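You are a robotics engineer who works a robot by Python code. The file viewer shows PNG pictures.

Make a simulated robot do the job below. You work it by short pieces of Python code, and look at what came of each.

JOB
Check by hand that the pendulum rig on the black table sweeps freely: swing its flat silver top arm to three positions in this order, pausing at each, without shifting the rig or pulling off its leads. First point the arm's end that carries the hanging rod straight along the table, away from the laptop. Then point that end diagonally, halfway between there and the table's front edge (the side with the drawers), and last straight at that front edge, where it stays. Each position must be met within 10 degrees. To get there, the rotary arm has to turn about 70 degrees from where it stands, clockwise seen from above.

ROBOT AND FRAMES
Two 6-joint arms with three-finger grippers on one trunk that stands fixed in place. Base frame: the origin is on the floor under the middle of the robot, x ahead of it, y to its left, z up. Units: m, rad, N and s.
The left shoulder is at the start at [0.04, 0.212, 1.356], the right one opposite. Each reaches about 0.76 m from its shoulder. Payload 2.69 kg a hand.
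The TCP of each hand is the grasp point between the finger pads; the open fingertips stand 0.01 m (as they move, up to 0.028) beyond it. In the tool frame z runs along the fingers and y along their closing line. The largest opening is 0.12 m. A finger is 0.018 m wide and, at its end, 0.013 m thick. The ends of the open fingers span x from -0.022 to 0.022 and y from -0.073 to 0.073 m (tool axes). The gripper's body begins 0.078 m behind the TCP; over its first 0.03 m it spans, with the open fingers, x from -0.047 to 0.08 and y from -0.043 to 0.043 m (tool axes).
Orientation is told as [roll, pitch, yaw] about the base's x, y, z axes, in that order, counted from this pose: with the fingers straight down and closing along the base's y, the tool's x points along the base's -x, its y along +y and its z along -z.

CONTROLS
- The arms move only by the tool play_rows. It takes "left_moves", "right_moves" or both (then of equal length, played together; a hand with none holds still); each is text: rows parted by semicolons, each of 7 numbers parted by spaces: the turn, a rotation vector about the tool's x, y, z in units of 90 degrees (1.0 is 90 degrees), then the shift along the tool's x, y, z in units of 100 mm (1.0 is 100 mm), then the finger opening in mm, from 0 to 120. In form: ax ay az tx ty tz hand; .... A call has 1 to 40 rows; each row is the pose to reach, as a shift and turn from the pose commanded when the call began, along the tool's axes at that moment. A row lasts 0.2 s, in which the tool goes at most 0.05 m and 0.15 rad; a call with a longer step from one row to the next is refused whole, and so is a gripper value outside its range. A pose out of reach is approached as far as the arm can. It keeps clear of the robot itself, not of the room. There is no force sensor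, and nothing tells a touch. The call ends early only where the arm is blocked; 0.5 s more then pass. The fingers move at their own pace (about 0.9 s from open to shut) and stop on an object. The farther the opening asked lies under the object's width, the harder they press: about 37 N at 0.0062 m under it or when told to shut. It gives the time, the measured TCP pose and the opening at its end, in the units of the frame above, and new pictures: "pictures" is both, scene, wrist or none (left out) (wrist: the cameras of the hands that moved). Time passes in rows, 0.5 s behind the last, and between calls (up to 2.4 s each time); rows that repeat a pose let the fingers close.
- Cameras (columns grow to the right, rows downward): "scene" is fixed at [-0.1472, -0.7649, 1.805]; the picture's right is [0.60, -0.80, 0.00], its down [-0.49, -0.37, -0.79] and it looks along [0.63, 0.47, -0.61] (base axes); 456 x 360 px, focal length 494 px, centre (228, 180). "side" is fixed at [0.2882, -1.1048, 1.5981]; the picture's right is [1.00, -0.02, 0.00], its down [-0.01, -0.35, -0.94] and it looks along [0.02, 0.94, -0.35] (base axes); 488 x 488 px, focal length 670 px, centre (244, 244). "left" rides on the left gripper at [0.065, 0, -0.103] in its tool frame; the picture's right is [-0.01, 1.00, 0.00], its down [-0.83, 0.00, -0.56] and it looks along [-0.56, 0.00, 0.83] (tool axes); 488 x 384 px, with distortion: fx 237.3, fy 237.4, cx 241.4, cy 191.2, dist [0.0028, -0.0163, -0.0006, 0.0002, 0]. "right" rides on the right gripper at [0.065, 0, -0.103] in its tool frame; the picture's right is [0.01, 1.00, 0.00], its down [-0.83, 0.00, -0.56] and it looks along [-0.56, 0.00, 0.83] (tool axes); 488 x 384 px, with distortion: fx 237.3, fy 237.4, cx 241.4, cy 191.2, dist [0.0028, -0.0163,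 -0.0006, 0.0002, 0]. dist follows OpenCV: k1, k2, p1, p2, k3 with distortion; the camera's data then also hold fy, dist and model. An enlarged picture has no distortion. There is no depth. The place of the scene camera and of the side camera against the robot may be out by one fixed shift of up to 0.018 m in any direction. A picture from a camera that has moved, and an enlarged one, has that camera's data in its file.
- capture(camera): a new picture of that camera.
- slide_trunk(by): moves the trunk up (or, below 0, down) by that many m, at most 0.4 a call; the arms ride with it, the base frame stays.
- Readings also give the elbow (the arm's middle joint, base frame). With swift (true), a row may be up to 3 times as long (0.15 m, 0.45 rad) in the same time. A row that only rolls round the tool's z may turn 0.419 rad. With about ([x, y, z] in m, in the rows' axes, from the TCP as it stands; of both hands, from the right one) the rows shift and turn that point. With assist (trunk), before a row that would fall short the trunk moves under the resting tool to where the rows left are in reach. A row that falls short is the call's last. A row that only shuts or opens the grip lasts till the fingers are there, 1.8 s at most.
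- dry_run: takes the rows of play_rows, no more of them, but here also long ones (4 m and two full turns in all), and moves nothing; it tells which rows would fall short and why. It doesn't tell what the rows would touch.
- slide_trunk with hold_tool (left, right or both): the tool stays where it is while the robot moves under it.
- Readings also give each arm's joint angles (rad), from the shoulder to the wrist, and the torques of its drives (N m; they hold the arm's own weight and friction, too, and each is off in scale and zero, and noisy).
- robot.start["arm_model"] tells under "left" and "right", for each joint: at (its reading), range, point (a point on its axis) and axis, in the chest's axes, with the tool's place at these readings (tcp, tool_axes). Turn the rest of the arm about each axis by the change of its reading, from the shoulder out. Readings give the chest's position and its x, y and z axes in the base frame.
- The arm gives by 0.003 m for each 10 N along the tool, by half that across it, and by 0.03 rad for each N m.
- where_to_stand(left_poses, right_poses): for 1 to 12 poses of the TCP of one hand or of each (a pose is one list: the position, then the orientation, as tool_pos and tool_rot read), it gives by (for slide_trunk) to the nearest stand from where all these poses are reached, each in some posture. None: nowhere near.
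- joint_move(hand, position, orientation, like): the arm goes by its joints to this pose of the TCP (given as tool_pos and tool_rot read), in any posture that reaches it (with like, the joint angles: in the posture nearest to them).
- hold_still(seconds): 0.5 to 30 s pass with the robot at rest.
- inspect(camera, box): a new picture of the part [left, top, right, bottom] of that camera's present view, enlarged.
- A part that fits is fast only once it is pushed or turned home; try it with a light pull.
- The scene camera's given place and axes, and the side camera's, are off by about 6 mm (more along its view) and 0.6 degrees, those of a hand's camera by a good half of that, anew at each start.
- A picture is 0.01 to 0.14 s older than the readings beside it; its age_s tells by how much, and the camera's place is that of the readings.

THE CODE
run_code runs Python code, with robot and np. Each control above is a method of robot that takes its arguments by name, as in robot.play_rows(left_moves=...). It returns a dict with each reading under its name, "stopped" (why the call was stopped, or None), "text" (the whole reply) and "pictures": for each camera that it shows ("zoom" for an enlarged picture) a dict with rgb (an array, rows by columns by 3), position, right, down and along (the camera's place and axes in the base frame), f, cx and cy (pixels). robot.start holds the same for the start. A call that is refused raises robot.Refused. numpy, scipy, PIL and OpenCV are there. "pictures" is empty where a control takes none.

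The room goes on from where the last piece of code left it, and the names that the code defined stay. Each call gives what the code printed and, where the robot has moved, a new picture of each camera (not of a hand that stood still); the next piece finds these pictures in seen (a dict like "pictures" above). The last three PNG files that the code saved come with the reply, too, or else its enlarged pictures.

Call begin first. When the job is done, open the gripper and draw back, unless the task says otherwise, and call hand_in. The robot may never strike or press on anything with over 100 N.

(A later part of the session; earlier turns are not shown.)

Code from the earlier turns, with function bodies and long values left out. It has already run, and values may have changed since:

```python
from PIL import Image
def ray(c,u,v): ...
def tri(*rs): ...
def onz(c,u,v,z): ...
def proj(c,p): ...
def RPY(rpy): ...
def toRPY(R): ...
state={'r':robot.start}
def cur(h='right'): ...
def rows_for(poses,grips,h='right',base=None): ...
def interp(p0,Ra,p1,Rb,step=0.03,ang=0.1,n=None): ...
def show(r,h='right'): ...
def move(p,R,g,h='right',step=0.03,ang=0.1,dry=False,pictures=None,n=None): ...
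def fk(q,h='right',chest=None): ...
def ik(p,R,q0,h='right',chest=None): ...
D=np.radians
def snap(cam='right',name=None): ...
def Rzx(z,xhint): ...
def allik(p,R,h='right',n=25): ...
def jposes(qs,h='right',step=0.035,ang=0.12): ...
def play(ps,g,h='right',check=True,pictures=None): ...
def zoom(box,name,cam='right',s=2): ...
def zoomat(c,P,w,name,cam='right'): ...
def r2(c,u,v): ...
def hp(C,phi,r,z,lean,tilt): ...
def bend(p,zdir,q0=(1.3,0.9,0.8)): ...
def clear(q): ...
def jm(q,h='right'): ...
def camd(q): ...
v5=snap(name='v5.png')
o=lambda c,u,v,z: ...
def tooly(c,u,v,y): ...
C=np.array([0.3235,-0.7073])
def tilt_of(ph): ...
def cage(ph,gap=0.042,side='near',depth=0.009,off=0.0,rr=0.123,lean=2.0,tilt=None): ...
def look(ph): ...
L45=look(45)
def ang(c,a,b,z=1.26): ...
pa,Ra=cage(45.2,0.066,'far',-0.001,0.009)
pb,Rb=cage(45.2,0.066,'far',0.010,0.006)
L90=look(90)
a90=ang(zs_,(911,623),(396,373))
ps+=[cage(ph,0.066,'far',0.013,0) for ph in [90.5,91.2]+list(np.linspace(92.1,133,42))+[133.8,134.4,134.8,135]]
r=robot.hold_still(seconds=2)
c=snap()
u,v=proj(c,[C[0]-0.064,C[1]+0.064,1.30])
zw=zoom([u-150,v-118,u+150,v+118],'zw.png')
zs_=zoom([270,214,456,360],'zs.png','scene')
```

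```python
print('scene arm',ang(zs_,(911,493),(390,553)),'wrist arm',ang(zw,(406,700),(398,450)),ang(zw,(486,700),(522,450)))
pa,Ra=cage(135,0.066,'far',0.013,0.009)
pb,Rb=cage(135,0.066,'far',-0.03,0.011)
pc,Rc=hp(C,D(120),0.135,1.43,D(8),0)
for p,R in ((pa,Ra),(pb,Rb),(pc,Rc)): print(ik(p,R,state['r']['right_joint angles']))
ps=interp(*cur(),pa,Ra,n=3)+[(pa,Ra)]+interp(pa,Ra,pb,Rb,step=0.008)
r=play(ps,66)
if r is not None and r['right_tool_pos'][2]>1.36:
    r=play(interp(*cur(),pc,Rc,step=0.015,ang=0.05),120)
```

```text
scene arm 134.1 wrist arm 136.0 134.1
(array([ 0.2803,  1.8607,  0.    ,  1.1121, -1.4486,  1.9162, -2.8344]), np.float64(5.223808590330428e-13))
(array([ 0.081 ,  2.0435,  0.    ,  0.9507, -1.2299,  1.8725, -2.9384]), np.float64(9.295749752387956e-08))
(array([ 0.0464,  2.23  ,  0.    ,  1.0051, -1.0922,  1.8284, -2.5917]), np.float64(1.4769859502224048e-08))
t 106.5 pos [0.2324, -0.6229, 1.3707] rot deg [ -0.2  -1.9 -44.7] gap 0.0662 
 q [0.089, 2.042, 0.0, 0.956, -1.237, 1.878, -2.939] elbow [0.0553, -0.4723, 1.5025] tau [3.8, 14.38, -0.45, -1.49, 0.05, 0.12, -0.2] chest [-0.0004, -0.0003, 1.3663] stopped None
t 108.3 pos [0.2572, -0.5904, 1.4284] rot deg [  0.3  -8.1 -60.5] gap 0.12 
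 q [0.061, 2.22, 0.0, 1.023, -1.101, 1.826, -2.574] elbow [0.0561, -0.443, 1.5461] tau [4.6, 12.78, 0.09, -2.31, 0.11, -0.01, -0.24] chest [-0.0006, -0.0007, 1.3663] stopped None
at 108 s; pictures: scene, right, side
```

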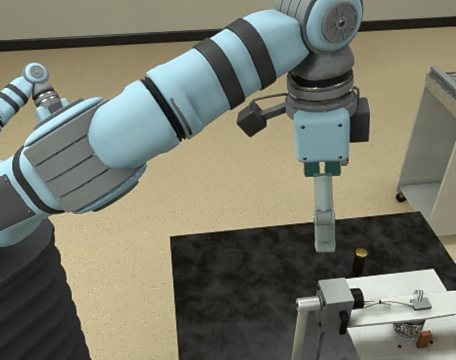

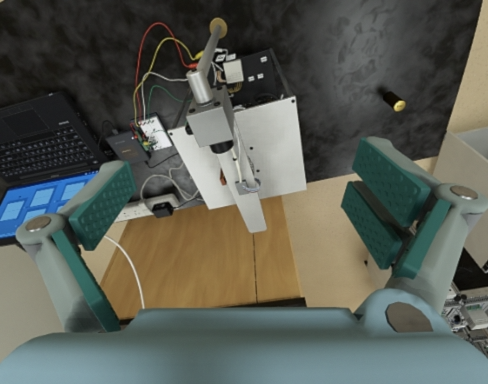

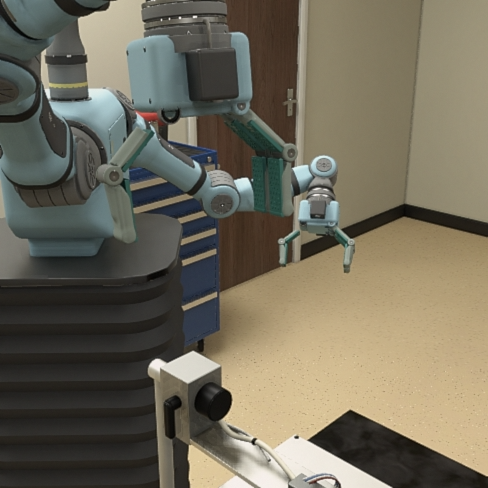

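```python
p,R=hp(C,D(115),0.14,1.45,D(12),0)
play(interp(*cur(),p,R,step=0.02,ang=0.06),120)
vf=snap()
Image.fromarray(np.hstack([v5['rgb'][0:230,60:340],vf['rgb'][0:230,60:340]])).resize((1400,575),Image.LANCZOS).save('cmp.png')
ps=jposes([[0.35,2.35,0,1.15,-1.2,1.4,-2.45]],step=0.025,ang=0.08);print(ps[-1][0],min(a[2] for a,_ in ps))
play(ps,120)
r=robot.hold_still(seconds=5);state['r']=r
zf=zoom([270,220,456,360],'zs.png','scene')
zl2=zoom([205,180,305,305],None,'left')
Image.fromarray(zl2['rgb'][::-1,::-1]).resize((976,770),Image.LANCZOS).save('zl.png')
```

```text
t 109.7 pos [0.2621, -0.5798, 1.4512] rot deg [ -0.2 -11.9 -64.6] gap 0.12 
 q [0.065, 2.288, 0.0, 1.059, -1.089, 1.801, -2.466] elbow [0.0525, -0.4342, 1.5621] tau [3.86, 12.08, 0.43, -3.24, -0.01, -0.05, -0.23] chest [-0.0005, -0.0002, 1.3663] stopped None
[ 0.2851 -0.6094  1.5727] 1.4617845216008691
t 112.9 pos [0.2854, -0.61, 1.5712] rot deg [ 24.5 -41.9 -73.6] gap 0.12 
 q [0.354, 2.349, 0.0, 1.161, -1.206, 1.396, -2.438] elbow [-0.0042, -0.4209, 1.5705] tau [1.44, 11.0, 0.31, -3.01, -0.02, -0.99, -0.21] chest [-0.0004, -0.0005, 1.3663] stopped None
at 118 s; pictures: scene, right, side, cmp.png, zs.png, zl.png
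```

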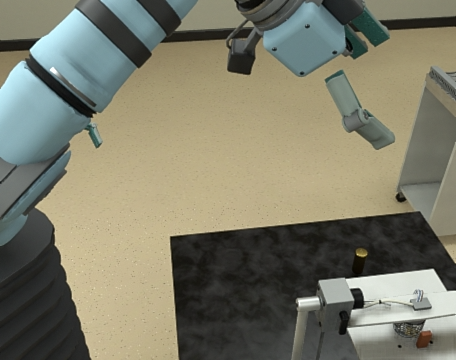

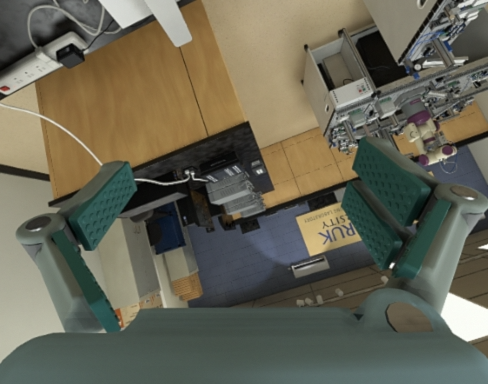

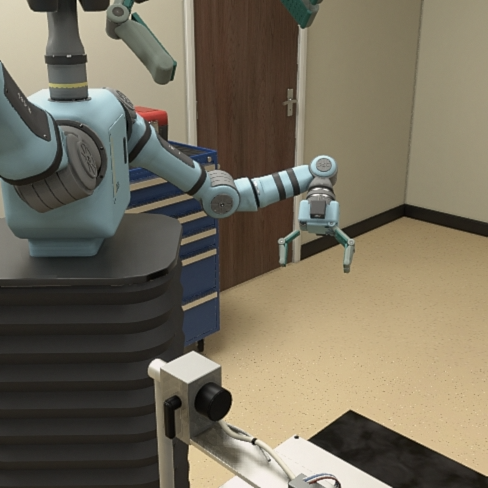

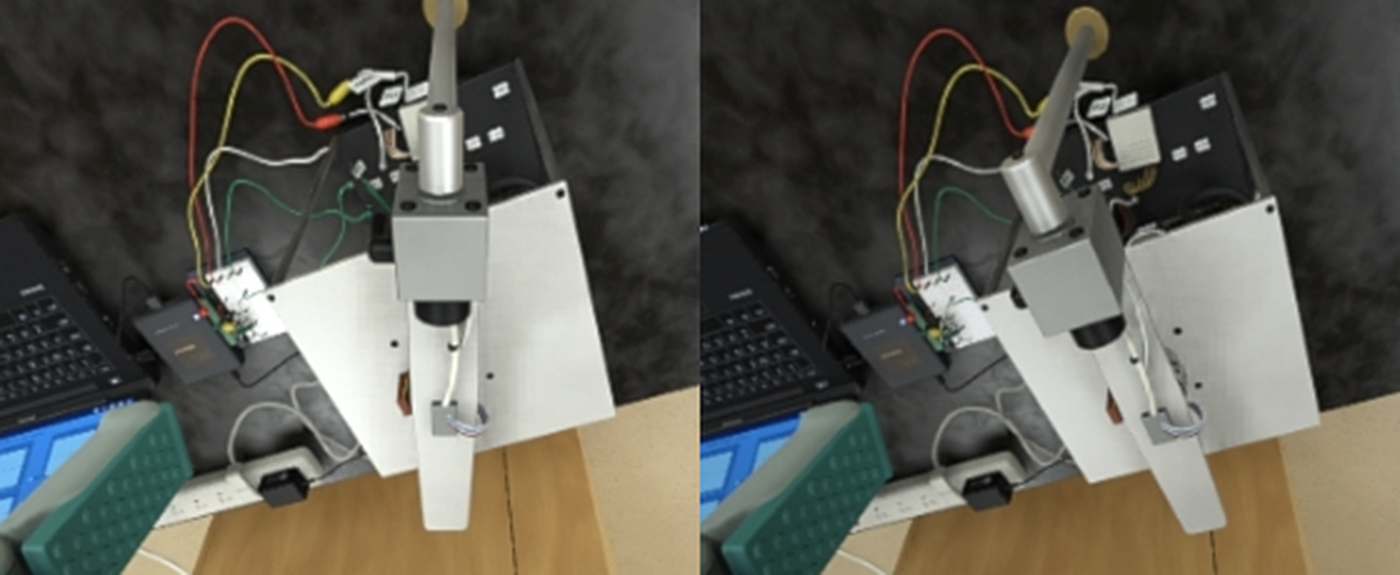

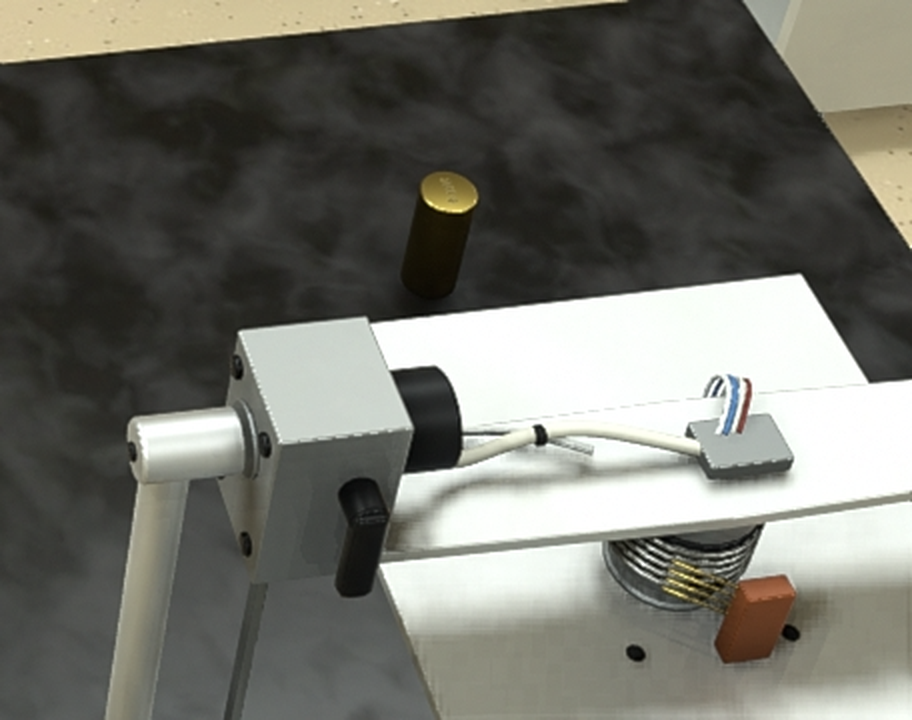

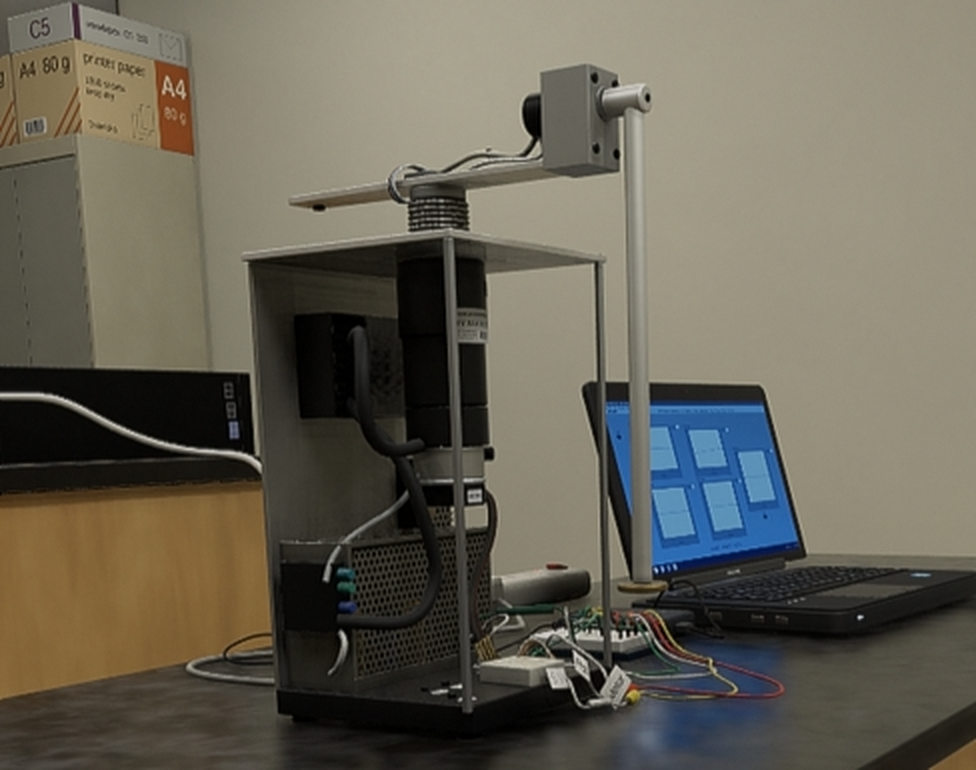

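Request:
hand_in()

```text
Handed in.
```

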